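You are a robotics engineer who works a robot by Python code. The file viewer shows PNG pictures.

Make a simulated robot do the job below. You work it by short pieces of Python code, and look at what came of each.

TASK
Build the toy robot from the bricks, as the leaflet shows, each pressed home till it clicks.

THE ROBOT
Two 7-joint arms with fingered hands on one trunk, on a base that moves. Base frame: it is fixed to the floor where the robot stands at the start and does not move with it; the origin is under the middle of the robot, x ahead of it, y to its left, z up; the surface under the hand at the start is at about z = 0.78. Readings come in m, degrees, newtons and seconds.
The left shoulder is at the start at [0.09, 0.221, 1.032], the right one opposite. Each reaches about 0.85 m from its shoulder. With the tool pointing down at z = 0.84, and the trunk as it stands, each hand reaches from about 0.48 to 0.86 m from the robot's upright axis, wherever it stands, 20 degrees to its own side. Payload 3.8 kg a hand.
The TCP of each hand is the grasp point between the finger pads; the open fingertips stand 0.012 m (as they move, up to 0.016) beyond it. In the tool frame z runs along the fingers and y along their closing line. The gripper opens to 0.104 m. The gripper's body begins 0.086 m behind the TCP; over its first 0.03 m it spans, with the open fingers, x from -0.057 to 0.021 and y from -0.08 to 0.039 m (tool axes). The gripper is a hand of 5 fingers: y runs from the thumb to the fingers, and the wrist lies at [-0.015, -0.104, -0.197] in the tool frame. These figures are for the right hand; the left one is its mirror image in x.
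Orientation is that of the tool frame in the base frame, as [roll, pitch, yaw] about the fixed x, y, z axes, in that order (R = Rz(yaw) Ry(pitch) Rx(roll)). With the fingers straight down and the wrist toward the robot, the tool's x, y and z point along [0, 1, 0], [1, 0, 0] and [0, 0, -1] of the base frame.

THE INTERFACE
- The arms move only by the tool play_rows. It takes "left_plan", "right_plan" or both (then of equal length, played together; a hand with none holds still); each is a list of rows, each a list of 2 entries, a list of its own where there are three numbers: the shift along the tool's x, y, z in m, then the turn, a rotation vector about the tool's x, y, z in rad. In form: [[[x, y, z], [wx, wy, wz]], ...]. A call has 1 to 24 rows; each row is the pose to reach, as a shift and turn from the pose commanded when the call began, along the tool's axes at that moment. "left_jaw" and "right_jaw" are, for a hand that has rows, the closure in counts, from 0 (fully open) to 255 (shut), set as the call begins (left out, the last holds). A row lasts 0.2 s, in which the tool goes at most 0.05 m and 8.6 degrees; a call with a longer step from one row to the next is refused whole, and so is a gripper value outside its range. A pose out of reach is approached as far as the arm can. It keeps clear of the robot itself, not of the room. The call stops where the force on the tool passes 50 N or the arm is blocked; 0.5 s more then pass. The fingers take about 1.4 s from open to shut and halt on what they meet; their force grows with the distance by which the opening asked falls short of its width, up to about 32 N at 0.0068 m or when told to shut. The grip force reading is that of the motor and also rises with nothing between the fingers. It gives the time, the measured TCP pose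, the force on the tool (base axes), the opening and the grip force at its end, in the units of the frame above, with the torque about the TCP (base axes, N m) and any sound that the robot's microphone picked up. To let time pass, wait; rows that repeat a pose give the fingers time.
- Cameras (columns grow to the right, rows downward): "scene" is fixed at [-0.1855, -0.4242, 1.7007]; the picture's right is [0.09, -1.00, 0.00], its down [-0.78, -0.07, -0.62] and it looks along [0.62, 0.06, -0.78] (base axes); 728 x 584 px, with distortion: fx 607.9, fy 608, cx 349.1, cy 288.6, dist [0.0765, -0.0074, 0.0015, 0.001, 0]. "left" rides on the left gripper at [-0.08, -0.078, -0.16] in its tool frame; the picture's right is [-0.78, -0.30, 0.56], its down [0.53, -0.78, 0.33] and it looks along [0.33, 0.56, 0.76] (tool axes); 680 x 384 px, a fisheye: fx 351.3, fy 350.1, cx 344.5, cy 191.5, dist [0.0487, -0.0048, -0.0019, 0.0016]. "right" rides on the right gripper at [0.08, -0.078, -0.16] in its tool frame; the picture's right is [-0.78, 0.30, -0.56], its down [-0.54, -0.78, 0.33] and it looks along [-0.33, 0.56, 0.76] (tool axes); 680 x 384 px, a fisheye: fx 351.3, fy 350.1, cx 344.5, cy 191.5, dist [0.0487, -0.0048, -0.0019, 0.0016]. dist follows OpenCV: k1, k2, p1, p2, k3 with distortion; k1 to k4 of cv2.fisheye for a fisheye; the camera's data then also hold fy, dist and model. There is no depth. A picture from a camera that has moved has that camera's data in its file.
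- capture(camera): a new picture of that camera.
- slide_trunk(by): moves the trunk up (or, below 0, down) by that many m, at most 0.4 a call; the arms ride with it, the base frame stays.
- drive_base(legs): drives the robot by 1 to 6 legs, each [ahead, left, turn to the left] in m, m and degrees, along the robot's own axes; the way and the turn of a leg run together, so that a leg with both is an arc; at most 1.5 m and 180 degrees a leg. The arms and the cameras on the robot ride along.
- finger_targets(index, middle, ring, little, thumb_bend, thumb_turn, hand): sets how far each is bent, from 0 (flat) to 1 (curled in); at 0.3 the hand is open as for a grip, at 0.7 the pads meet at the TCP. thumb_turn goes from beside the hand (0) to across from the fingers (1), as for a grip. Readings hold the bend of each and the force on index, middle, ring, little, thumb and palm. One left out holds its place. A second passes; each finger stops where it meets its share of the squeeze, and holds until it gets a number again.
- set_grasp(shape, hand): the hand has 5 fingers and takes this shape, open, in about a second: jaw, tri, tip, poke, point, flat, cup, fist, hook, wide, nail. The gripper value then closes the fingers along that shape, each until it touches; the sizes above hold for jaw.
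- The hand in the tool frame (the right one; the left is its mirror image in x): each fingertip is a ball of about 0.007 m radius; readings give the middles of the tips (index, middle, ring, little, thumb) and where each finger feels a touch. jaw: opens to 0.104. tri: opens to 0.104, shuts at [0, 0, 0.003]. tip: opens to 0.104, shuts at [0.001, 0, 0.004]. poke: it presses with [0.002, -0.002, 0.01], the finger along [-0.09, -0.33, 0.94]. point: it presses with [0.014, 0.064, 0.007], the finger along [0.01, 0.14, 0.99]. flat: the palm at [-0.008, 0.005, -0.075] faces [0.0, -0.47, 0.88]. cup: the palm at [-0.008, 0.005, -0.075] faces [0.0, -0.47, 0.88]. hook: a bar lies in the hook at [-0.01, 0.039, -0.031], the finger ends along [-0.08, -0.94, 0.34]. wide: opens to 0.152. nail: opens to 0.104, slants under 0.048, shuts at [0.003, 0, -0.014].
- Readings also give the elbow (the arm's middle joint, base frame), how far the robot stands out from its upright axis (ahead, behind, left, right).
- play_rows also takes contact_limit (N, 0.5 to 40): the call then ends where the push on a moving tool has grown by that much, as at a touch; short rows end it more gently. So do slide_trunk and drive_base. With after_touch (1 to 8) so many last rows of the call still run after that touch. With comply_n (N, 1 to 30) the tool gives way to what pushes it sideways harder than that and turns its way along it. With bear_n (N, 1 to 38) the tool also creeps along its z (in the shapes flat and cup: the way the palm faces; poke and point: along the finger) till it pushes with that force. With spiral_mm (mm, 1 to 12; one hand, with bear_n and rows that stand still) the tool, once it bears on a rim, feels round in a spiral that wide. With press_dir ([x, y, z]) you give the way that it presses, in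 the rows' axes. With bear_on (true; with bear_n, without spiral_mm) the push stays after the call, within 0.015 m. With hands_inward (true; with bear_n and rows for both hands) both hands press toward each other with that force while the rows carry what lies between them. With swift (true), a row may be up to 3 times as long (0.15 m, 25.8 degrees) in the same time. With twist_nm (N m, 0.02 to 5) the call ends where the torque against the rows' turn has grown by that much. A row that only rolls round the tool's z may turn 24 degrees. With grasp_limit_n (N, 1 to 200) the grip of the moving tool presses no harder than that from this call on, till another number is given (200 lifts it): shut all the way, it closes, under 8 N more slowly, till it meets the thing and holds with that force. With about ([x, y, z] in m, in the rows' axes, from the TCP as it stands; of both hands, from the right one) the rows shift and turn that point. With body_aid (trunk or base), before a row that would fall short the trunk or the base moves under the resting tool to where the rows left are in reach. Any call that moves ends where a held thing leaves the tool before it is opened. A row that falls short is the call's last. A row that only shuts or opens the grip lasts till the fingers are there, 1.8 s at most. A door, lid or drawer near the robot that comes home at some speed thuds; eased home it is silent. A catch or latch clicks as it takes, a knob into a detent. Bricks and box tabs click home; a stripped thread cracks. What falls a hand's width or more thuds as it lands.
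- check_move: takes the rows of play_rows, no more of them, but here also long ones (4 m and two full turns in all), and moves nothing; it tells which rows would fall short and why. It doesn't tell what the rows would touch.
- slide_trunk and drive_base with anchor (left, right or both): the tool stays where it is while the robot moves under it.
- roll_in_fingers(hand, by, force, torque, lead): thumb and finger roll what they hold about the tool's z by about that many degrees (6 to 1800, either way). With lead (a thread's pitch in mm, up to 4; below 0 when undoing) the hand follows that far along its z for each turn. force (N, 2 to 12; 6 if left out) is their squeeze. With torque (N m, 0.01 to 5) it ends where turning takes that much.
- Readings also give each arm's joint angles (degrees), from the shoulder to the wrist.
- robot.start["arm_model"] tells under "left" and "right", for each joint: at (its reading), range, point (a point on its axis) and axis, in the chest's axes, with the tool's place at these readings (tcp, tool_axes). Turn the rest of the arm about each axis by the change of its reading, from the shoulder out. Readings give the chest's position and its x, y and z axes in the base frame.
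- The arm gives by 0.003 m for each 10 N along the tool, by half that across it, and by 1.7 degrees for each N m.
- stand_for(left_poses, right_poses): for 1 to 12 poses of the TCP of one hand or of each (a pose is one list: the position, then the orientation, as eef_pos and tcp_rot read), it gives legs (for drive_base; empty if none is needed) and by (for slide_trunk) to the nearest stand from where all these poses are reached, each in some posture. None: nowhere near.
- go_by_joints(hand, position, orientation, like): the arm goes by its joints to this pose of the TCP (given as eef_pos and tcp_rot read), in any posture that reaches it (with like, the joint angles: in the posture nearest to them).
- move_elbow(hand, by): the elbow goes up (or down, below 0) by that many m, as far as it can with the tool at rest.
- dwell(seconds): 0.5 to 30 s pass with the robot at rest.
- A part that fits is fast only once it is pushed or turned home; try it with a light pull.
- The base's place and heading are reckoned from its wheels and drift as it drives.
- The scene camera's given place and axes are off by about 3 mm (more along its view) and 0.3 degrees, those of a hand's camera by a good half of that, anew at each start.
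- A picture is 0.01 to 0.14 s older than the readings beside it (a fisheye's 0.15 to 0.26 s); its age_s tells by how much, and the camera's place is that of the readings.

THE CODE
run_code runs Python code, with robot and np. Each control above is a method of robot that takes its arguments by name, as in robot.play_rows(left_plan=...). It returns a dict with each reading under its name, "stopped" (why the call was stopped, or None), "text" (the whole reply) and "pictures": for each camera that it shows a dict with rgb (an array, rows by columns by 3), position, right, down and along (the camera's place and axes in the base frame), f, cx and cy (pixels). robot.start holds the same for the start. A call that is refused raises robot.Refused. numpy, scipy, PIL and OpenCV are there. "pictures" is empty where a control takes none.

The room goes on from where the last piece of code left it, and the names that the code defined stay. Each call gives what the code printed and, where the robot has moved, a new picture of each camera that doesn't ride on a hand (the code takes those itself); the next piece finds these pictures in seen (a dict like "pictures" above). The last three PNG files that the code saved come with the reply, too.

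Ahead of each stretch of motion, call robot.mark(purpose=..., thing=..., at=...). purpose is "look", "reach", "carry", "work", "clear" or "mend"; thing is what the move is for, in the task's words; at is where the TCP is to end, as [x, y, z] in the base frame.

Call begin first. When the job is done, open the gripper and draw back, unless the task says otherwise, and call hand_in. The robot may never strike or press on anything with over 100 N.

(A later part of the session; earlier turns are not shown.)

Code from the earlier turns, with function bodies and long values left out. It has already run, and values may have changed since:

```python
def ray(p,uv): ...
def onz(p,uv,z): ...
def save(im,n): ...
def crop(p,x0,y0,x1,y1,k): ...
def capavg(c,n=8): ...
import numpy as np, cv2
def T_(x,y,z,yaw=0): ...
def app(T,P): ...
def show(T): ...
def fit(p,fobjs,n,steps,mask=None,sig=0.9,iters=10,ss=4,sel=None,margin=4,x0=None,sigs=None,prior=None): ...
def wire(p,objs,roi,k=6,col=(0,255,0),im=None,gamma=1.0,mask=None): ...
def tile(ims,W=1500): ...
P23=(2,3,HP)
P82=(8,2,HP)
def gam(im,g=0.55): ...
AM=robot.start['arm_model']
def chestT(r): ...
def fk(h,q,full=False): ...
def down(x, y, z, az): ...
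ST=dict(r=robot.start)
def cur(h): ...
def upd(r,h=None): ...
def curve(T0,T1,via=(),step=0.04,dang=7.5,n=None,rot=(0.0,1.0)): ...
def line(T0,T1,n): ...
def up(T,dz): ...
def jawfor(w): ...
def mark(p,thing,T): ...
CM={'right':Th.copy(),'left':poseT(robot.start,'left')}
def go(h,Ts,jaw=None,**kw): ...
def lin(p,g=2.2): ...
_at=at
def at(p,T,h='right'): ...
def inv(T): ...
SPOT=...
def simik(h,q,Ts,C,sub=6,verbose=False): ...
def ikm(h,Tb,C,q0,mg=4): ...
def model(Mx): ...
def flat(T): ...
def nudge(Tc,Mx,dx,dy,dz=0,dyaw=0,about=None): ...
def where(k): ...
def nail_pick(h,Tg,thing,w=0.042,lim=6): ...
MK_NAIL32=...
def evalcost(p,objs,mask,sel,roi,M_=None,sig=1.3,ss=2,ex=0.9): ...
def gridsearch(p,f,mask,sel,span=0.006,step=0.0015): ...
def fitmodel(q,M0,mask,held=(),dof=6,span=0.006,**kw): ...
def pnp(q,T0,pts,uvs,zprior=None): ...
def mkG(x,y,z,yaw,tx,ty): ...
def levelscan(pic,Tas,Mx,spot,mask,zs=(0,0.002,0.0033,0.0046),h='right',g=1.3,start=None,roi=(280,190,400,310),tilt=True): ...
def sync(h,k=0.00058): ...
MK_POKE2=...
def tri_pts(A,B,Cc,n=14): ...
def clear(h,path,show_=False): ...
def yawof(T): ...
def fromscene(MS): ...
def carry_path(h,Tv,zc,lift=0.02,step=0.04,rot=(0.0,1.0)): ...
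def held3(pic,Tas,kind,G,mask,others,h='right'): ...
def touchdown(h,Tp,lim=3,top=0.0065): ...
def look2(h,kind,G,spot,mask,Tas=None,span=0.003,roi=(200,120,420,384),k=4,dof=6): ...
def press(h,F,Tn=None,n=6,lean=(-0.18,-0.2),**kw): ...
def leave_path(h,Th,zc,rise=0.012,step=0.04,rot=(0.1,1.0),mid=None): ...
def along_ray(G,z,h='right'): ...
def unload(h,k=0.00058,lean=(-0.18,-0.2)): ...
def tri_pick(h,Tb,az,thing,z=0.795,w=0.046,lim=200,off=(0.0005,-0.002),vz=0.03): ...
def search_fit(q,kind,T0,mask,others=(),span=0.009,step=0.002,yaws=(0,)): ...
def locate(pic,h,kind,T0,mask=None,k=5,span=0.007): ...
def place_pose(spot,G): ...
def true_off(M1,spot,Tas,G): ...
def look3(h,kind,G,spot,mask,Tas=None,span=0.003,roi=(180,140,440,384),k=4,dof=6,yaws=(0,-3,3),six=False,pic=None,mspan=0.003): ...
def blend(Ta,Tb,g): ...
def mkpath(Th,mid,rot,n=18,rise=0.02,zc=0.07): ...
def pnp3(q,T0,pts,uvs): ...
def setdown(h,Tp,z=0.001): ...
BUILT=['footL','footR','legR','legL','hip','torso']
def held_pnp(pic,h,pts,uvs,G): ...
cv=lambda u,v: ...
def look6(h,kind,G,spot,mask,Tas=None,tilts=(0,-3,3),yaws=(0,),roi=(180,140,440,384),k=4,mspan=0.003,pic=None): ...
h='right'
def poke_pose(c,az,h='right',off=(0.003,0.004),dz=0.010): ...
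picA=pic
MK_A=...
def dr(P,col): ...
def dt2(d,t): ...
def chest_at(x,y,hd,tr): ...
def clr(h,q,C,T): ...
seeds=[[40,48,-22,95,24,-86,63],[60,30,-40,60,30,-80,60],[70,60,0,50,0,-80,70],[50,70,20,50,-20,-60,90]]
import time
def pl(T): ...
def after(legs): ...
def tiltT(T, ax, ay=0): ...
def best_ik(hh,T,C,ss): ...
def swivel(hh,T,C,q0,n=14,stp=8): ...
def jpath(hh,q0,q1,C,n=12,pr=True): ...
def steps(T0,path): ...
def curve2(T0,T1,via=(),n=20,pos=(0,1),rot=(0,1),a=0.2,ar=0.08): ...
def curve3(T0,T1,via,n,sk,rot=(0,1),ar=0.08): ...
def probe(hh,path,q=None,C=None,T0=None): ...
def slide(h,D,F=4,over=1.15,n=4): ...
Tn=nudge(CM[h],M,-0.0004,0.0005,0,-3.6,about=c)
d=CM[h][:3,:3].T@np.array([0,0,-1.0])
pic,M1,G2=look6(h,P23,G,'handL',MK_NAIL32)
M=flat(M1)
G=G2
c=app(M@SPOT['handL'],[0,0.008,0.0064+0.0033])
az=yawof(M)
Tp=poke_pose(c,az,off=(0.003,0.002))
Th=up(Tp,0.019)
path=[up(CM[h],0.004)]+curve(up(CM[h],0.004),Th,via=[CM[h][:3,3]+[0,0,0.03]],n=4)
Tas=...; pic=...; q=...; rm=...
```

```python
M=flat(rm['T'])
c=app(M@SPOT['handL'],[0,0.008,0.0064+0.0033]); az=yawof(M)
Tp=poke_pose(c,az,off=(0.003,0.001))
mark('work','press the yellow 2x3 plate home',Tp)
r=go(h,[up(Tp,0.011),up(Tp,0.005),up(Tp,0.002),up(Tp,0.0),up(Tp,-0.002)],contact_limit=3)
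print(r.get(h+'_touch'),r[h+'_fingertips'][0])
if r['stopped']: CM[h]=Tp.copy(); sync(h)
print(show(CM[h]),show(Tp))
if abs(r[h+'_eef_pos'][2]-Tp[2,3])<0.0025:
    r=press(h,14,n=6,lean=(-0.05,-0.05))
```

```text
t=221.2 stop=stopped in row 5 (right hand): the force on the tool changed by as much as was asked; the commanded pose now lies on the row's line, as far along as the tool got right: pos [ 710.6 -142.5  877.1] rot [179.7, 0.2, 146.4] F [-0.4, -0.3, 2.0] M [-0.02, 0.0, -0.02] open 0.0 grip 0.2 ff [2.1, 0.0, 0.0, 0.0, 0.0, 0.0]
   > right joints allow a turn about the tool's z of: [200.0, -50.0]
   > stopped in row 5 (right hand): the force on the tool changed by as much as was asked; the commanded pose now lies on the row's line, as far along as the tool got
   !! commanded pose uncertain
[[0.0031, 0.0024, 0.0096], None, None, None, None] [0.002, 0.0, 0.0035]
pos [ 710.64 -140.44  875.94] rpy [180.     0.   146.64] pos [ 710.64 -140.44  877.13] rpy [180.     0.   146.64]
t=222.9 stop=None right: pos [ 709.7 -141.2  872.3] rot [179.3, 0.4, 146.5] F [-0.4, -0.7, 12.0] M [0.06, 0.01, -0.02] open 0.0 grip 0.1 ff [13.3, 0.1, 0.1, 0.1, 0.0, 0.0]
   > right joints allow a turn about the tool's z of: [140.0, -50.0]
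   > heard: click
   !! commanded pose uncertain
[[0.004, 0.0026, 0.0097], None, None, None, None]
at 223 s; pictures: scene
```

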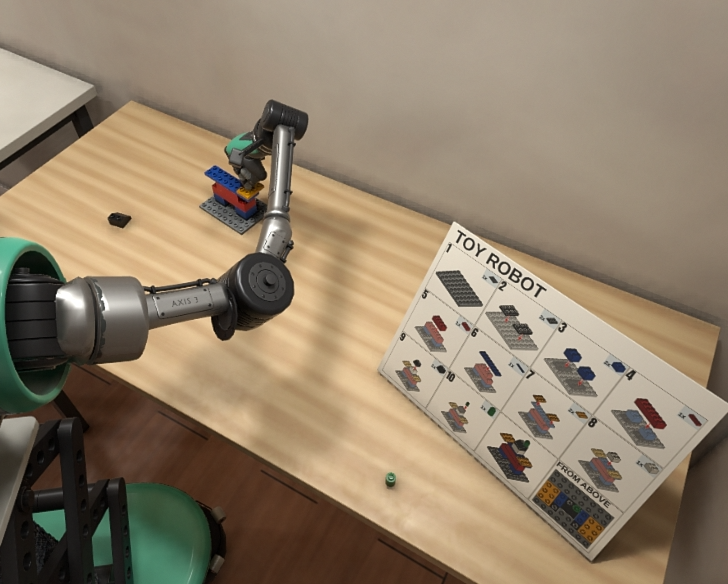

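```python
BUILT.append('handL')
GY=G2.copy()
TB=down(0.583,-0.699,0.773,-122.6)@T_(0.006,0,0)
tg={'B':TB,'R':place_pose('handR',GY),'W':down(0.676,-0.572,0.795,-35.6),'H':down(M[0,3],M[1,3],0.872,-33.4),'H2':down(M[0,3],M[1,3],0.872,56.6),'S':down(0.675,0.135,0.795,75.2),'V':down(M[0,3],M[1,3],0.892,56.6)}
def marg(hh,q):
    rg=np.array(AM[hh]['range']); return min((q-rg[:,0]).min(),(rg[:,1]-q).min())
for d,t,hd in [(0.12,0.19,15),(0.12,0.15,22),(0.12,0.12,28),(0.135,0.16,25),(0.135,0.19,20)]:
    Cn=chest_at(*dt2(d,t),hd,-0.01); s=f'{d} {t} {hd}: '
    for k,T in tg.items():
        b=best_ik(h,T,Cn,seeds+[[48,53,-16,63,85,-85,-53]])
        s+=f' {k} {b[0]*100:.0f}/{b[2]*100:.0f}/{b[1]:.0f}'+(f'/m{marg(h,b[3]):.0f}' if b[3] is not None else '')
    print(s)
Cn=chest_at(*dt2(0.125,0.16),22,-0.01)
for qq,e in swivel(h,TB,Cn,[60,60,-20,50,0,-80,120],n=6):
    a=clr(h,qq,Cn,TB); print(np.round(qq),round(e,1),round(a[0],3),round(a[1],3),np.round(a[2],2))
```

```text
0.12 0.19 15:  B 6/13/0/m2 R 11/3/0/m27 W 3/1/0/m34 H 14/21/0/m12 H2 12/20/0/m28 S 18/0/0/m19 V 12/20/0/m28
0.12 0.15 22:  B 8/13/0/m2 R 11/2/0/m25 W 3/-1/0/m30 H 11/20/0/m11 H2 11/21/0/m25 S 20/15/0/m20 V 11/21/0/m26
0.12 0.12 28:  B 8/13/0/m2 R 11/1/0/m23 W 3/15/0/m14 H 9/11/0/m2 H2 11/21/0/m24 S 20/15/0/m19 V 11/21/0/m25
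0.135 0.16 25:  B 8/13/0/m2 R 12/-0/0/m21 W 3/-1/0/m29 H 10/11/0/m2 H2 13/21/0/m21 S 19/15/0/m13 V 13/21/0/m21
0.135 0.19 20:  B 8/13/0/m2 R 12/1/0/m22 W 3/-0/0/m31 H 10/10/0/m2 H2 14/21/0/m22 S 19/15/0/m13 V 14/21/0/m23
[ 46.  61.  82.  42. -51. -81.  52.] 0.0 0.057 0.07 [ 0.51 -0.31  0.92]
[ 36.  62.  79.  42. -40. -84.  55.] 0.0 0.049 0.065 [ 0.49 -0.31  0.92]
[ 26.  63.  76.  42. -28. -86.  59.] 0.0 0.042 0.064 [ 0.47 -0.32  0.91]
[ 16.  64.  73.  42. -17. -88.  63.] 0.0 0.034 0.067 [ 0.46 -0.33  0.92]
[  6.  65.  71.  42.  -6. -89.  67.] 0.0 0.028 0.074 [ 0.44 -0.34  0.92]
[ -5.  67.  70.  42.   6. -89.  71.] 0.0 0.022 0.084 [ 0.43 -0.35  0.93]
[-16.  68.  69.  42.  16. -88.  75.] 0.0 0.017 0.096 [ 0.42 -0.35  0.95]
[-27.  70.  69.  42.  27. -86.  78.] 0.0 0.014 0.11 [ 0.42 -0.36  0.96]
[-38.  71.  70.  42.  37. -84.  81.] 0.0 0.012 0.124 [ 0.41 -0.36  0.97]
[-51.  73.  72.  42.  47. -82.  84.] 0.0 0.011 0.125 [ 0.41 -0.36  0.99]
[-63.  74.  75.  42.  56. -79.  86.] 0.0 0.012 0.125 [ 0.41 -0.37  1.  ]
[-65.  74.  75.  42.  57. -79.  86.] 0.1 0.011 0.125 [ 0.41 -0.37  1.01]
[-65.  74.  75.  42.  57. -79.  86.] 0.1 0.011 0.125 [ 0.41 -0.37  1.01]
at 223 s; pictures: none, as the robot has not moved
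```

```python
Cn=chest_at(*dt2(0.125,0.16),22,-0.01)
for s in seeds:
    qq,e=ikm(h,TB,Cn,s,mg=2); a=clr(h,qq,Cn,TB); print(np.round(qq),round(e,1),round(a[0],3),round(a[1],3),np.round(a[2],2))
print()
for qq,e in swivel(h,TB,Cn,[70,60,60,45,-50,-80,50],n=9):
    a=clr(h,qq,Cn,TB); print(np.round(qq),round(e,1),round(a[0],3),round(a[1],3),np.round(a[2],2))
print(app(Cn,[0.0396,-0.221,0]))
```

```text
[-20.  69.  69.  42.  21. -87.  76.] 0.2 0.015 0.101 [ 0.42 -0.36  0.95]
[ 35. 105. -78.  42. 108. -61.  89.] 0.1 0.033 0.125 [ 0.45 -0.35  1.07]
[  7.  65.  72.  42.  -7. -89.  66.] 0.2 0.028 0.073 [ 0.45 -0.34  0.92]
[ 18.  64.  74.  42. -20. -87.  62.] 0.0 0.036 0.066 [ 0.46 -0.33  0.92]

[ 132.   65.  109.   42. -163.  -50.   63.] 0.0 0.075 0.125 [ 0.54 -0.3   1.05]
[ 125.   64.  107.   42. -153.  -51.   59.] 0.0 0.077 0.125 [ 0.54 -0.3   1.04]
[ 116.   63.  105.   42. -141.  -53.   55.] 0.1 0.078 0.125 [ 0.55 -0.29  1.03]
[ 107.   62.  103.   42. -129.  -55.   52.] 0.1 0.079 0.125 [ 0.55 -0.29  1.01]
[  98.   61.  100.   42. -116.  -59.   50.] 0.1 0.078 0.125 [ 0.56 -0.29  1.  ]
[  89.   61.   97.   42. -104.  -62.   48.] 0.1 0.077 0.125 [ 0.55 -0.29  0.98]
[ 80.  60.  94.  42. -93. -67.  47.] 0.0 0.075 0.114 [ 0.55 -0.29  0.96]
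[ 70.  60.  91.  42. -81. -71.  48.] 0.0 0.072 0.098 [ 0.54 -0.29  0.95]
[ 61.  60.  87.  42. -69. -75.  49.] 0.0 0.068 0.085 [ 0.53 -0.3   0.93]
[ 51.  60.  84.  42. -58. -79.  51.] 0.0 0.061 0.074 [ 0.51 -0.3   0.92]
[ 41.  61.  81.  42. -46. -82.  53.] 0.0 0.054 0.067 [ 0.5  -0.31  0.92]
[ 32.  62.  78.  42. -35. -85.  57.] 0.0 0.046 0.064 [ 0.48 -0.32  0.91]
[ 22.  63.  75.  42. -23. -87.  60.] 0.0 0.038 0.065 [ 0.47 -0.33  0.92]
[ 12.  64.  73.  42. -12. -88.  64.] 0.0 0.032 0.07 [ 0.45 -0.33  0.92]
[  1.  66.  71.  42.  -1. -89.  68.] 0.0 0.025 0.078 [ 0.44 -0.34  0.93]
[ -9.  67.  70.  42.  10. -88.  72.] 0.0 0.019 0.089 [ 0.43 -0.35  0.94]
[-20.  69.  69.  42.  21. -87.  76.] 0.0 0.015 0.102 [ 0.42 -0.36  0.95]
[-32.  71.  69.  42.  31. -86.  80.] 0.0 0.013 0.116 [ 0.41 -0.36  0.97]
[-44.  72.  71.  42.  41. -83.  82.] 0.0 0.011 0.125 [ 0.41 -0.36  0.98]
[ 0.3499 -0.0787  1.0204]
at 223 s; pictures: none, as the robot has not moved
```

```python
def sim_seq(hh,q,items):
    """items: list of (T,C)"""
    out=[]; q=np.array(q,float); rg=np.array(AM[hh]['range']); Tprev=fk(hh,q)
    for T,Cc in items:
        o=simik(hh,q,[inv(Cc)@T],np.eye(4),sub=3); q=o[0][0]; a=clr(hh,q,Cc,T); out.append((q.copy(),o[0][1],a[0],a[1],a[2]))
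    return out
def summ(o,name=''):
    print(name,'leaflet %.3f table %.3f short %.1f'%(min(a[2] for a in o),min(a[3] for a in o),max(a[1] for a in o)),'end',np.round(o[-1][0]),np.round(o[-1][4],2),'endclr %.3f'%o[-1][2])
Tp0=poke_pose(app(M@SPOT['handL'],[0,0.008,0.0097]),yawof(M),off=(0.003,0.001))
x0,y0,hd0=ST['r']['robot x, y, heading']; C0=chestT(ST['r']); q0=ST['r'][h+'_joint angles']
def planB(d,t,hd,Tw,tr=-0.01,pr=False):
    T1=up(Tp0,0.012)
    p1=[up(Tp0,0.001),T1]+curve(T1,Tw,via=[[T1[0,3],T1[1,3],0.925],[0.70,-0.27,0.925]],rot=(0.03,1))
    x1,y1=dt2(d,t)
    it=[(T,C0) for T in p1]
    i1=len(it); it+=[(Tw,chest_at(x0,y0,hd0,z)) for z in np.linspace(0.09,tr,5)[1:]]
    it+=[(Tw,chest_at(x0+(x1-x0)*s,y0+(y1-y0)*s,hd0+(hd-hd0)*s,tr)) for s in np.linspace(0,1,7)[1:]]
    i2=len(it); Cn=it[-1][1]; Th=up(TB,0.052)
    p2=curve(Tw,Th,via=[[0.70,-0.56,0.88],[0.61,-0.67,0.86]],rot=(0,0.8))+line(Th,TB,3)
    it+=[(T,Cn) for T in p2]
    o=sim_seq(h,q0,it)
    print(d,t,hd,len(p1),len(p2)); summ(o[:i1],'  out  '); summ(o[i1:i2],'  drive'); summ(o[i2:],'  reach')
    if pr:
        for a in o: print(np.round(a[0]),round(a[1],1),round(a[2],3),round(a[3],3),np.round(a[4],2))
    return p1,p2,o
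Tw=down(0.70,-0.42,0.90,-55)
for d,t,hd in [(0.125,0.16,22),(0.125,0.19,20),(0.135,0.21,15),(0.135,0.17,27),(0.14,0.20,22)]:
    planB(d,t,hd,Tw)
```

```text
0.125 0.16 22 22 18
  out   leaflet 0.156 table 0.163 short 0.0 end [ 37.  68.  -9.  66.  36. -76.  49.] [ 0.31 -0.28  1.05] endclr 0.156
  drive leaflet 0.058 table 0.004 short 0.0 end [   2.   49.   67.  113.   25. -113.   34.] [ 0.41 -0.31  0.85] endclr 0.058
  reach leaflet 0.026 table 0.004 short 0.0 end [  4.  66.  71.  42.  -4. -89.  67.] [ 0.44 -0.34  0.93] endclr 0.026
0.125 0.19 20 22 18
  out   leaflet 0.156 table 0.163 short 0.0 end [ 37.  68.  -9.  66.  36. -76.  49.] [ 0.31 -0.28  1.05] endclr 0.156
  drive leaflet 0.076 table 0.006 short 0.0 end [   2.   50.   68.  111.   25. -111.   31.] [ 0.41 -0.29  0.86] endclr 0.076
  reach leaflet 0.038 table 0.007 short 0.0 end [  9.  73.  61.  28.   2. -81.  68.] [ 0.46 -0.32  0.96] endclr 0.038
0.135 0.21 15 22 18
  out   leaflet 0.156 table 0.163 short 0.0 end [ 37.  68.  -9.  66.  36. -76.  49.] [ 0.31 -0.28  1.05] endclr 0.156
  drive leaflet 0.071 table 0.013 short 0.0 end [   4.   52.   62.  111.   28. -110.   33.] [ 0.4  -0.3   0.86] endclr 0.071
  reach leaflet 0.035 table 0.014 short 0.0 end [ 18.  75.  40.  28.  13. -81.  70.] [ 0.45 -0.33  0.96] endclr 0.035
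0.135 0.17 27 22 18
  out   leaflet 0.156 table 0.163 short 0.0 end [ 37.  68.  -9.  66.  36. -76.  49.] [ 0.31 -0.28  1.05] endclr 0.156
  drive leaflet 0.082 table -0.010 short 0.0 end [  -1.   44.   79.  114.   22. -114.   26.] [ 0.43 -0.28  0.84] endclr 0.090
  reach leaflet 0.041 table -0.009 short 0.0 end [ -4.  65.  91.  38. -12. -85.  62.] [ 0.47 -0.32  0.93] endclr 0.041
0.14 0.2 22 22 18
  out   leaflet 0.156 table 0.163 short 0.0 end [ 37.  68.  -9.  66.  36. -76.  49.] [ 0.31 -0.28  1.05] endclr 0.156
  drive leaflet 0.086 table -0.005 short 0.0 end [   0.   46.   74.  113.   24. -112.   27.] [ 0.43 -0.28  0.85] endclr 0.092
  reach leaflet 0.044 table -0.004 short 0.0 end [  2.  70.  78.  31.  -6. -81.  64.] [ 0.47 -0.32  0.95] endclr 0.044
at 223 s; pictures: none, as the robot has not moved
```

```python
def planB(d,t,hd,Tw,tr=-0.01,pr=False,via2=None,elb=0):
    T1=up(Tp0,0.012)
    p1=[up(Tp0,0.001),T1]+curve(T1,Tw,via=[[T1[0,3],T1[1,3],0.925],[0.64,-0.22,Tw[2,3]+0.005]],rot=(0.03,1))
    x1,y1=dt2(d,t)
    it=[(T,C0) for T in p1]
    i1=len(it); it+=[(Tw,chest_at(x0,y0,hd0,z)) for z in np.linspace(0.09,tr,5)[1:]]
    for s in np.linspace(0,1,7)[1:]:
        B=T_(x0+(x1-x0)*s,y0+(y1-y0)*s,0,hd0+(hd-hd0)*s); it.append((B@inv(T_(x0,y0,0,hd0))@Tw,chest_at(B[0,3],B[1,3],yawof(B),tr)))
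    i2=len(it); Tw2,Cn=it[-1]; Th=up(TB,0.052)
    p2=curve(Tw2,Th,via=via2 or [[0.70,-0.52,0.88],[0.62,-0.66,0.86]],rot=(0,0.8))+line(Th,TB,3)
    it+=[(T,Cn) for T in p2]
    o=sim_seq(h,q0,it)
    print(d,t,hd,len(p1),len(p2),np.round(Tw2[:3,3],3),'d',round(0.905*Tw2[0,3]-0.426*Tw2[1,3],3)); summ(o[:i1],'  out  '); summ(o[i1:i2],'  drive'); summ(o[i2:],'  reach')
    if pr:
        for a in o: print(np.round(a[0]),round(a[1],1),round(a[2],3),round(a[3],3),np.round(a[4],2))
    return p1,p2,o
for Tw in [down(0.57,-0.30,0.90,-35),down(0.58,-0.27,0.90,-45)]:
  for d,t,hd in [(0.135,0.215,12.3),(0.14,0.205,18),(0.15,0.23,12.3)]:
    planB(d,t,hd,Tw)
```

```text
0.135 0.215 12.3 18 22 [ 0.705 -0.334  0.9  ] d 0.781
  out   leaflet 0.158 table 0.126 short 0.0 end [-17.  51.  44. 117.  37. -86.  40.] [ 0.17 -0.28  0.98] endclr 0.158
  drive leaflet 0.062 table 0.041 short 0.0 end [ -10.   57.   63.  122.   49. -102.   37.] [ 0.36 -0.32  0.89] endclr 0.062
  reach leaflet 0.030 table 0.042 short 0.5 end [-25.  93.  13.  27.  80. -70.  81.] [ 0.45 -0.34  1.02] endclr 0.033
0.14 0.205 18 18 23 [ 0.75  -0.294  0.9  ] d 0.804
  out   leaflet 0.158 table 0.126 short 0.0 end [-17.  51.  44. 117.  37. -86.  40.] [ 0.17 -0.28  0.98] endclr 0.158
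  drive leaflet 0.064 table 0.041 short 0.0 end [ -10.   57.   63.  122.   49. -102.   37.] [ 0.4  -0.32  0.89] endclr 0.064
  reach leaflet 0.032 table 0.038 short 0.0 end [ -7.  73.  60.  33.  18. -82.  71.] [ 0.45 -0.33  0.96] endclr 0.032
0.15 0.23 12.3 18 22 [ 0.725 -0.327  0.9  ] d 0.796
  out   leaflet 0.158 table 0.126 short 0.0 end [-17.  51.  44. 117.  37. -86.  40.] [ 0.17 -0.28  0.98] endclr 0.158
  drive leaflet 0.065 table 0.041 short 0.0 end [ -10.   57.   63.  122.   49. -102.   37.] [ 0.38 -0.32  0.89] endclr 0.065
  reach leaflet 0.032 table 0.041 short 0.0 end [ -0.  81.  30.  30.  40. -78.  76.] [ 0.45 -0.33  0.98] endclr 0.032
0.135 0.215 12.3 20 20 [ 0.715 -0.304  0.9  ] d 0.777
  out   leaflet 0.184 table 0.138 short 0.0 end [-13.  56.  35. 119.  32. -93.  57.] [ 0.19 -0.28  0.99] endclr 0.191
  drive leaflet 0.059 table 0.051 short 0.0 end [  -4.   61.   53.  125.   44. -109.   52.] [ 0.38 -0.33  0.9 ] endclr 0.059
  reach leaflet 0.029 table 0.051 short 1.8 end [  6.  88.  -0.  29.  63. -74.  81.] [ 0.44 -0.34  1.01] endclr 0.029
0.14 0.205 18 20 21 [ 0.757 -0.263  0.9  ] d 0.797
  out   leaflet 0.184 table 0.138 short 0.0 end [-13.  56.  35. 119.  32. -93.  57.] [ 0.19 -0.28  0.99] endclr 0.191
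  drive leaflet 0.069 table 0.051 short 0.0 end [  -4.   61.   53.  125.   44. -109.   52.] [ 0.43 -0.32  0.9 ] endclr 0.069
  reach leaflet 0.033 table 0.041 short 0.0 end [ -4.  73.  60.  33.  15. -82.  70.] [ 0.45 -0.33  0.96] endclr 0.033
0.15 0.23 12.3 20 20 [ 0.735 -0.297  0.9  ] d 0.792
  out   leaflet 0.184 table 0.138 short 0.0 end [-13.  56.  35. 119.  32. -93.  57.] [ 0.19 -0.28  0.99] endclr 0.191
  drive leaflet 0.065 table 0.051 short 0.0 end [  -4.   61.   53.  125.   44. -109.   52.] [ 0.4  -0.32  0.9 ] endclr 0.065
  reach leaflet 0.033 table 0.048 short 0.0 end [  5.  80.  30.  30.  34. -79.  75.] [ 0.45 -0.33  0.98] endclr 0.033
at 223 s; pictures: none, as the robot has not moved
```

```python
Tw=down(0.578,-0.28,0.905,-42)
p1,p2,o=planB(0.135,0.195,18,Tw)
CM[h][2,3]-=0.001
mark('clear','yellow 2x3 plate',Tw)
if clear(h,p1):
    r=go(h,p1); print(r[h+'_joint angles'],r[h+'_elbow'])
    mark('reach','second yellow 2x3 plate',TB)
    r=upd(robot.set_grasp(shape='nail',hand=h),h)
    r=upd(robot.slide_trunk(by=-0.10,anchor='right'),h); print(r['text'])
```

```text
0.135 0.195 18 19 21 [ 0.747 -0.28   0.905] d 0.796
  out   leaflet 0.181 table 0.135 short 0.0 end [-14.  55.  38. 118.  34. -91.  52.] [ 0.19 -0.28  0.99] endclr 0.181
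  drive leaflet 0.060 table 0.050 short 0.0 end [  -6.   60.   56.  124.   46. -107.   47.] [ 0.41 -0.33  0.9 ] endclr 0.060
  reach leaflet 0.028 table 0.043 short 0.0 end [ -4.  73.  59.  35.  16. -84.  72.] [ 0.44 -0.34  0.96] endclr 0.028
19 rows; leaflet 0.181 table 0.135 short 0.0 end q [-14.  55.  38. 118.  34. -91.  52.]
t=227.1 stop=None right: pos [ 577.6 -281.1  904.6] rot [179.9, -0.2, 47.7] F [-0.1, 0.0, 0.5] M [0.02, 0.01, -0.01] open 0.0 grip 0.1 ff [0.0, 0.0, 0.0, 0.0, 0.1, 0.0]
   > right joints allow a turn about the tool's z of: [60.0, -120.0]
[-14.4, 53.9, 38.9, 118.5, 33.4, -91.4, 51.3] [0.1863, -0.2813, 0.9826]
t=228.0 stop=None right: pos [ 577.6 -281.   904.5] rot [179.9, -0.1, 47.7] F [0.1, -0.4, 0.1] M [-0.05, 0.02, 0.01] open 0.1001 grip 0.2 ff [0.1, 0.0, 0.1, 0.0, 0.0, 0.0]
t=230.2 stop=None right: pos [ 577.4 -280.7  905.4] rot [179.9, -0.2, 47.7] F [-0.2, 0.3, -0.1] M [-0.02, -0.04, -0.01] open 0.103 grip 0.2 ff [0.1, 0.1, 0.0, 0.1, 0.0, 0.1]
t: 230.2
left_eef_pos: [0.5693, 0.2392, 1.0385]
left_tcp_rot: [-179.9, -0.1, 102.2]
left_wrist_force: [-0.1, -0.4, 0.5]
left_wrist_torque: [-0.01, 0.02, -0.01]
left_opening: 0.1038
left_grip_force: 0.1
left_shape: jaw
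left_bend: [0.3, 0.3, 0.3, 0.3, 0.3, 0.97]
left_finger forces: [0.1, 0.0, 0.1, 0.0, 0.0, 0.0]
left_fingertips: [[-0.0066, 0.0579, 0.003], [0.0117, 0.0584, 0.0039], [0.0281, 0.0587, 0.0], [0.0427, 0.0566, -0.0198], [0.0, -0.0588, 0.0019]]
left_joint angles: [113.4, 12.5, -59.8, 101.1, 62.1, -115.4, 74.0]
left_elbow: [0.3927, 0.5055, 1.0686]
right_eef_pos: [0.5774, -0.2807, 0.9054]
right_tcp_rot: [179.9, -0.2, 47.7]
right_wrist_force: [-0.2, 0.3, -0.1]
right_wrist_torque: [-0.02, -0.04, -0.01]
right_opening: 0.103
right_grip_force: 0.2
right_shape: nail
right_bend: [0.3, 0.93, 0.95, 0.96, 0.31, 0.97]
right_finger forces: [0.1, 0.1, 0.0, 0.1, 0.0, 0.1]
right_fingertips: [[-0.0005, 0.0583, 0.0017], [-0.0087, -0.0044, -0.0471], [-0.0252, -0.0065, -0.0545], [-0.0371, -0.0072, -0.061], [0.0006, -0.0597, 0.0026]]
right_joint angles: [-6.0, 59.9, 56.6, 123.2, 45.3, -106.8, 46.9]
right_elbow: [0.2368, -0.2899, 0.9028]
trunk travel left (down, up): [-0.115, 0.341]
robot x, y, heading: [0.0783, 0.171, 12.3]
stands out: [0.571, 0.381, 0.347, 0.609]
chest position: [0.131, 0.1851, 1.0332]
chest axes: [[0.934, 0.2014, -0.2952], [-0.2108, 0.9775, 0.0001], [0.2886, 0.0621, 0.9554]]
at 230 s; pictures: scene
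```

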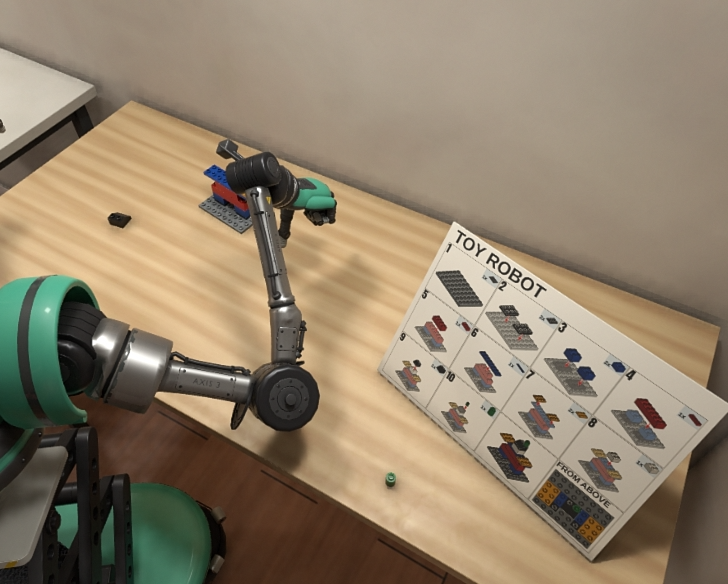

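```python
S=capavg('scene',3)
B=T_(0.0783,0.171,0,12.3)
for uv in [(88,428),(122,476),(55,452)]:
    for z in [0.3,0.4,0.5,0.6,0.7,0.8,0.9]:
        p=onz(S,uv,z)[0]; print(uv,z,np.round(app(inv(B),p),3))
save(cv2.resize(gam(S['rgb'],0.55)[260:584,0:330],None,fx=4,fy=4,interpolation=cv2.INTER_CUBIC),'a.png')
```

```text
(88, 428) 0.3 [0.359 0.029 0.3  ]
(88, 428) 0.4 [ 0.306 -0.01   0.4  ]
(88, 428) 0.5 [ 0.253 -0.05   0.5  ]
(88, 428) 0.6 [ 0.2  -0.09  0.6 ]
(88, 428) 0.7 [ 0.147 -0.129  0.7  ]
(88, 428) 0.8 [ 0.094 -0.169  0.8  ]
(88, 428) 0.9 [ 0.041 -0.208  0.9  ]
(122, 476) 0.3 [ 0.226 -0.066  0.3  ]
(122, 476) 0.4 [ 0.182 -0.099  0.4  ]
(122, 476) 0.5 [ 0.139 -0.132  0.5  ]
(122, 476) 0.6 [ 0.095 -0.165  0.6  ]
(122, 476) 0.7 [ 0.052 -0.197  0.7  ]
(122, 476) 0.8 [ 0.008 -0.23   0.8  ]
(122, 476) 0.9 [-0.036 -0.263  0.9  ]
(55, 452) 0.3 [0.307 0.096 0.3  ]
(55, 452) 0.4 [0.258 0.052 0.4  ]
(55, 452) 0.5 [0.208 0.007 0.5  ]
(55, 452) 0.6 [ 0.159 -0.037  0.6  ]
(55, 452) 0.7 [ 0.11  -0.081  0.7  ]
(55, 452) 0.8 [ 0.06  -0.126  0.8  ]
(55, 452) 0.9 [ 0.011 -0.17   0.9  ]
at 230 s; pictures: a.png
```

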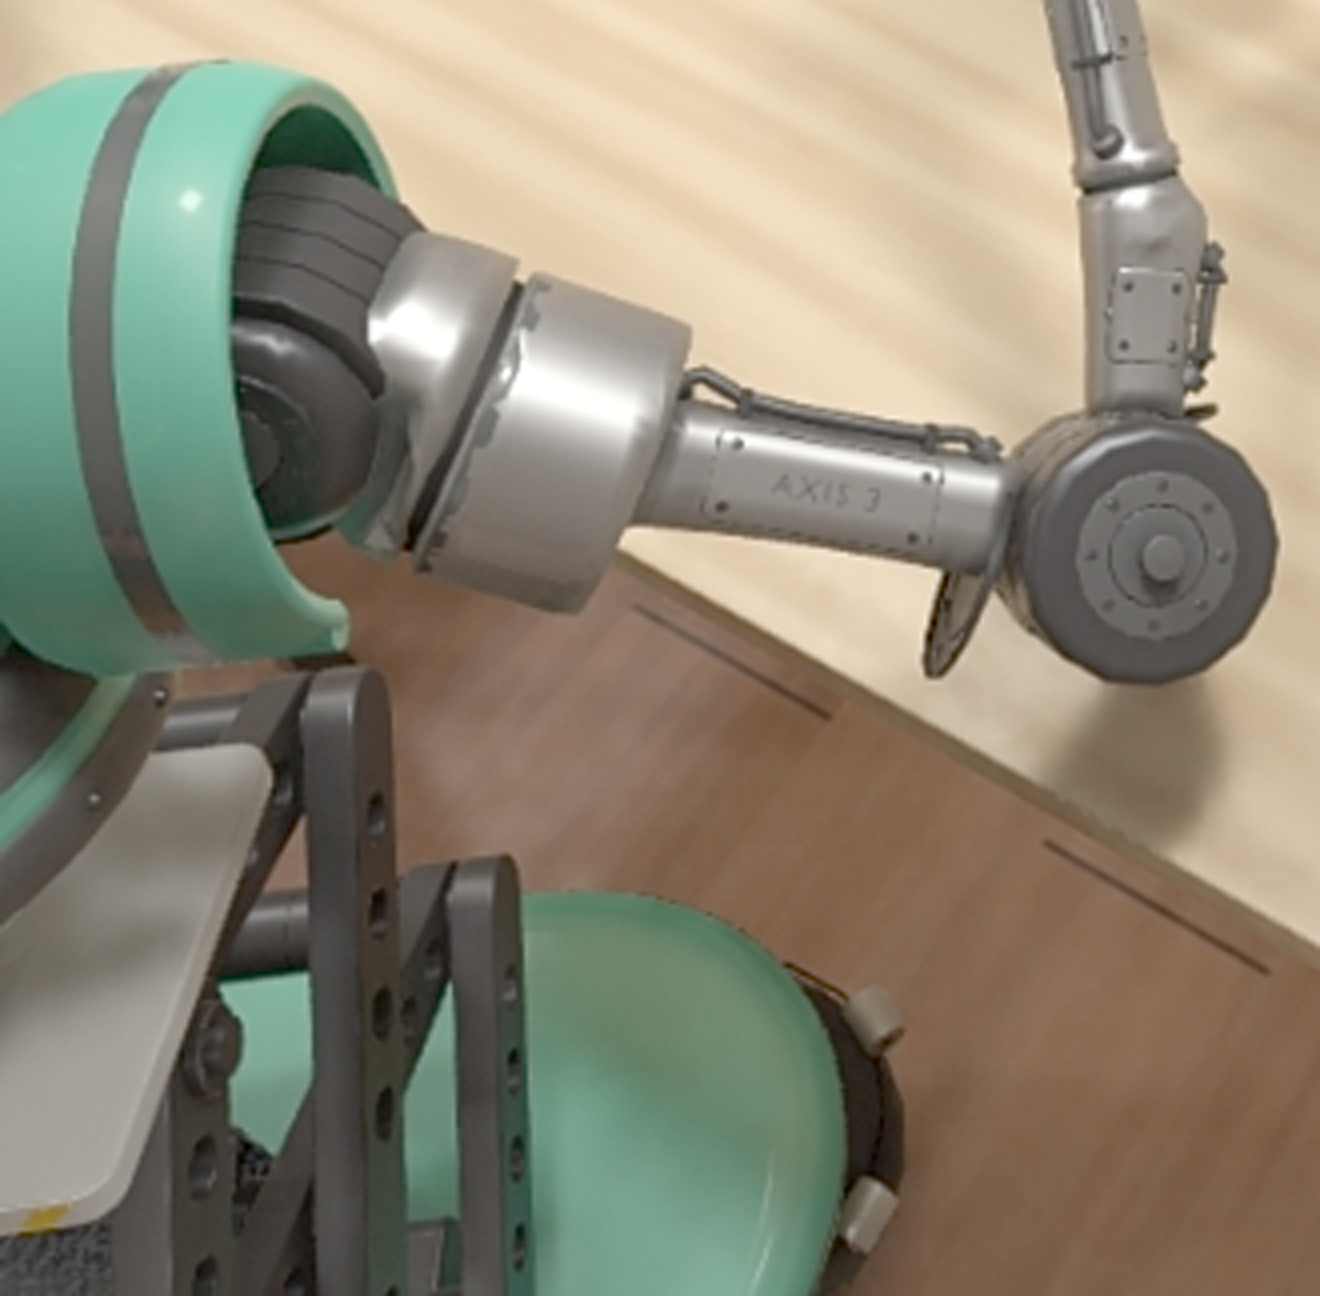

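```python
for hh in ['right']:
  for z in [0.85,1.05]:
    for dd in [0.96,0.99,1.02,1.05,1.08]:
        o=robot.stand_for(**{hh+'_poses':[pl(down(*dt2(dd,0.0),z,-25))]})
        print(hh,z,dd,o.get('legs'),o.get('by'),after(o['legs']) if o.get('legs') else o['text'])
# triangulate the lower knee from the start picture and this one
def rayR(P,uv,B):
    v=ray(P,uv)[0]; return app(inv(B),np.array(P['position'])),inv(B)[:3,:3]@v
a,va=rayR(S,(122,476),B); b,vb=rayR(robot.start['pictures']['scene'],(206,531),T_(0,0,0))
s=np.linalg.lstsq(np.c_[va,-vb],b-a,rcond=None)[0]; print(a+va*s[0],b+vb*s[1])
```

```text
right 0.85 0.96 [[0.15, -0.075, 0.0]] 0.0 (np.float64(0.163), np.float64(0.22), 12.3)
right 0.85 0.99 [[0.15, -0.075, 0.0]] 0.0 (np.float64(0.163), np.float64(0.22), 12.3)
right 0.85 1.02 [[0.15, -0.075, 0.0]] 0.0 (np.float64(0.163), np.float64(0.22), 12.3)
right 0.85 1.05 [[0.15, -0.075, 0.0]] 0.0 (np.float64(0.163), np.float64(0.22), 12.3)
right 0.85 1.08 [[1.125, -0.75, 0.0], [0.0, 0.0, -30.0]] 0.0 (np.float64(1.347), np.float64(0.278), -17.7)
right 1.05 0.96 [[0.15, -0.075, 0.0]] 0.0 (np.float64(0.163), np.float64(0.22), 12.3)
right 1.05 0.99 [[0.15, -0.075, 0.0]] 0.0 (np.float64(0.163), np.float64(0.22), 12.3)
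right 1.05 1.02 [[1.125, -0.75, 0.0], [0.0, 0.0, -30.0]] 0.2 (np.float64(1.347), np.float64(0.278), -17.7)
right 1.05 1.05 [[1.125, -0.75, 0.0], [0.0, 0.0, -30.0]] 0.1 (np.float64(1.347), np.float64(0.278), -17.7)
right 1.05 1.08 [[1.125, -0.75, 0.0], [0.0, 0.0, -15.0]] 0.2 (np.float64(1.347), np.float64(0.278), -2.7)
[ 0.1817 -0.0997  0.4014] [ 0.1798 -0.0957  0.4019]
at 230 s; pictures: scene
```

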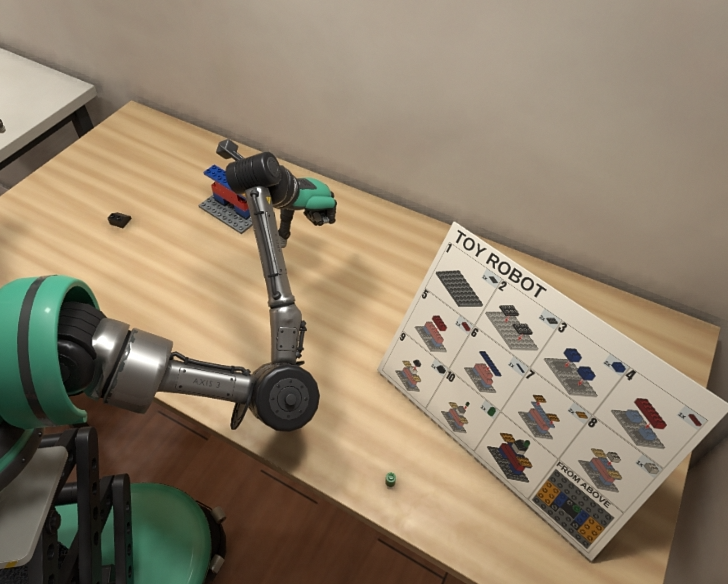

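```python
x0,y0,hd0=ST['r']['robot x, y, heading']; x1,y1=dt2(0.135,0.195); tn=18-hd0
hm=np.radians(hd0+tn/2); dx,dy=x1-x0,y1-y0
leg=[float(dx*np.cos(hm)+dy*np.sin(hm)),float(-dx*np.sin(hm)+dy*np.cos(hm)),float(tn)]
print(leg,after([leg]))
B0=T_(x0,y0,0,hd0)
r=upd(robot.drive_base(legs=[leg]),h); print(r['robot x, y, heading'],r['stopped'],r['chest position'],r[h+'_joint angles'],r[h+'_elbow'],r['left_eef_pos'])
x,y,hd=r['robot x, y, heading']; CM[h]=T_(x,y,0,hd)@inv(B0)@CM[h]; print(show(CM[h]))
pic=capavg(h,3); picB=pic; TasB=CM[h].copy(); save(crop(pic,0,0,680,384,2),'a.png')
```

```text
[0.1089338294789016, -0.08340320764252176, 5.699999999999999] (np.float64(0.135), np.float64(0.195), 18.0)
t=231.9 stop=None right: pos [ 746.7 -280.5  906.6] rot [179.8, 0.0, 53.5] F [-0.4, 0.1, 0.6] M [0.02, 0.01, 0.05] open 0.103 grip 0.1 ff [0.0, 0.0, 0.1, 0.1, 0.0, 0.0]
[0.2065, 0.1204, 17.8] None [0.2554, 0.1383, 1.0342] [-6.0, 59.9, 56.5, 123.2, 45.3, -106.7, 46.9] [0.4092, -0.3267, 0.9018] [0.6858, 0.2372, 1.0379]
pos [ 747.13 -280.63  905.  ] rpy [180.    0.   53.5]
at 232 s; pictures: scene, a.png
```

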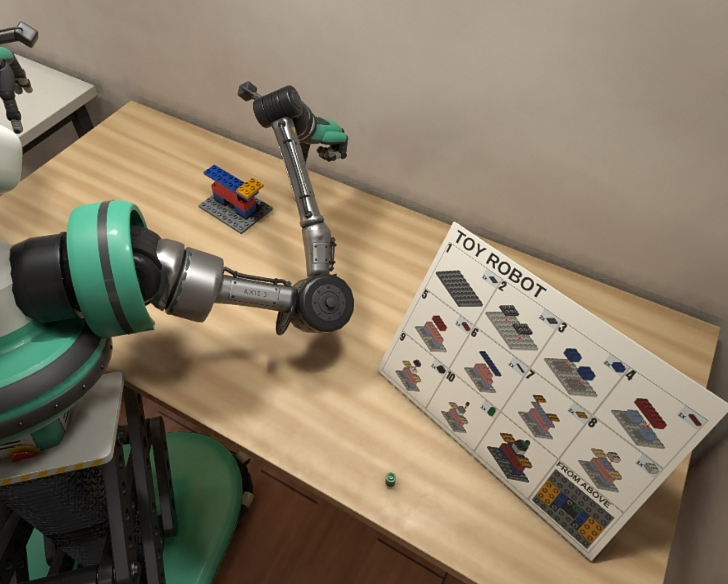

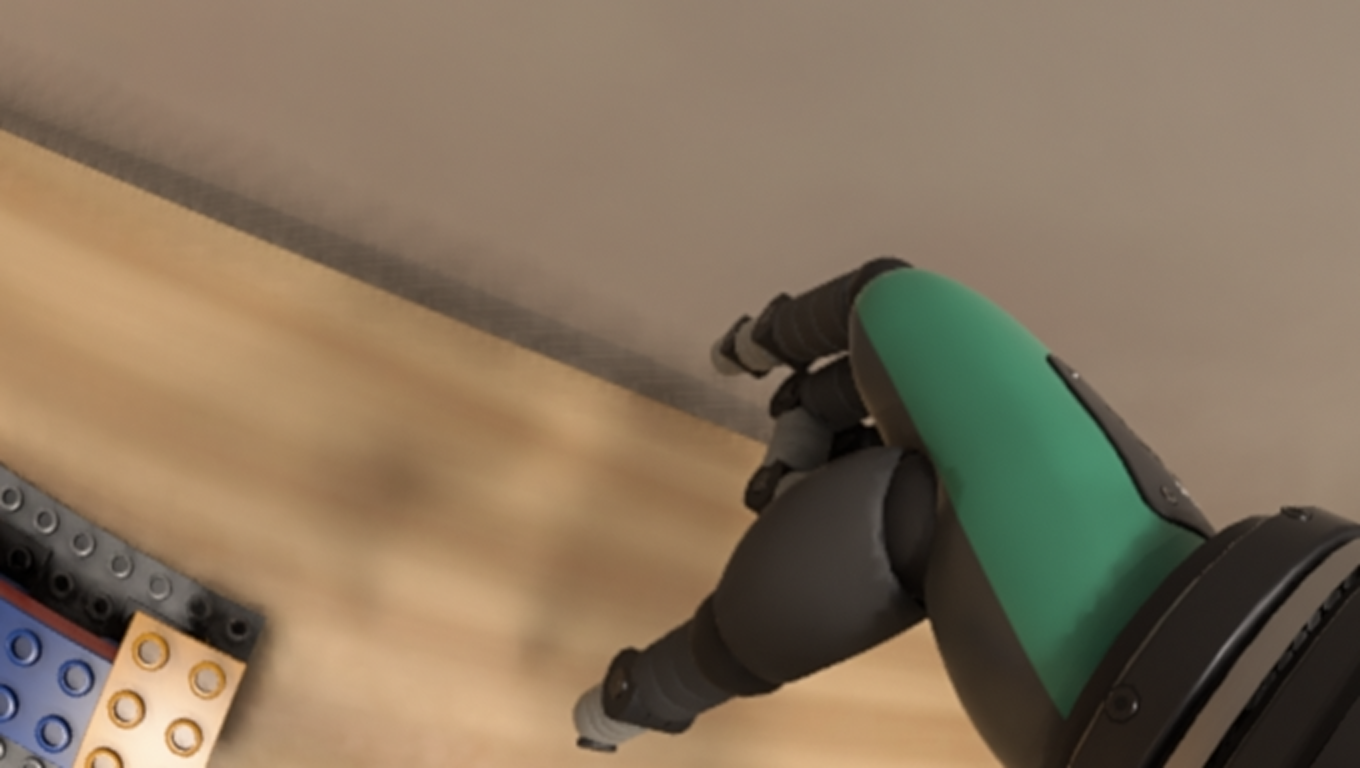

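```python
q=at(pic,CM[h],h)
rm=fitmodel(q,M,MK_A,span=0.009,dof=3); print(show(rm['T']),rm['rms'],show(M))
save(wire(q,model(rm['T']),(0,220,170,384),5,gamma=0.6),'c.png')
S=capavg('scene',6)
g=gam(S['rgb'],0.6)
save(tile([cv2.resize(g[20:200,0:220],None,fx=4,fy=4,interpolation=cv2.INTER_CUBIC),cv2.resize(g[290:584,608:728],None,fx=4,fy=4,interpolation=cv2.INTER_CUBIC)],1500),'a.png')
save(cv2.resize(gam(picA['rgb'],0.6)[0:260,380:680],None,fx=4,fy=4,interpolation=cv2.INTER_CUBIC),'b.png')
```

```text
pos [735.48 -96.86 780.63] rpy [ 0.   0.  57.2] 12.324994323469424 pos [735.08 -97.86 780.63] rpy [ 0.    0.   56.64]
at 232 s; pictures: c.png, a.png, b.png
```

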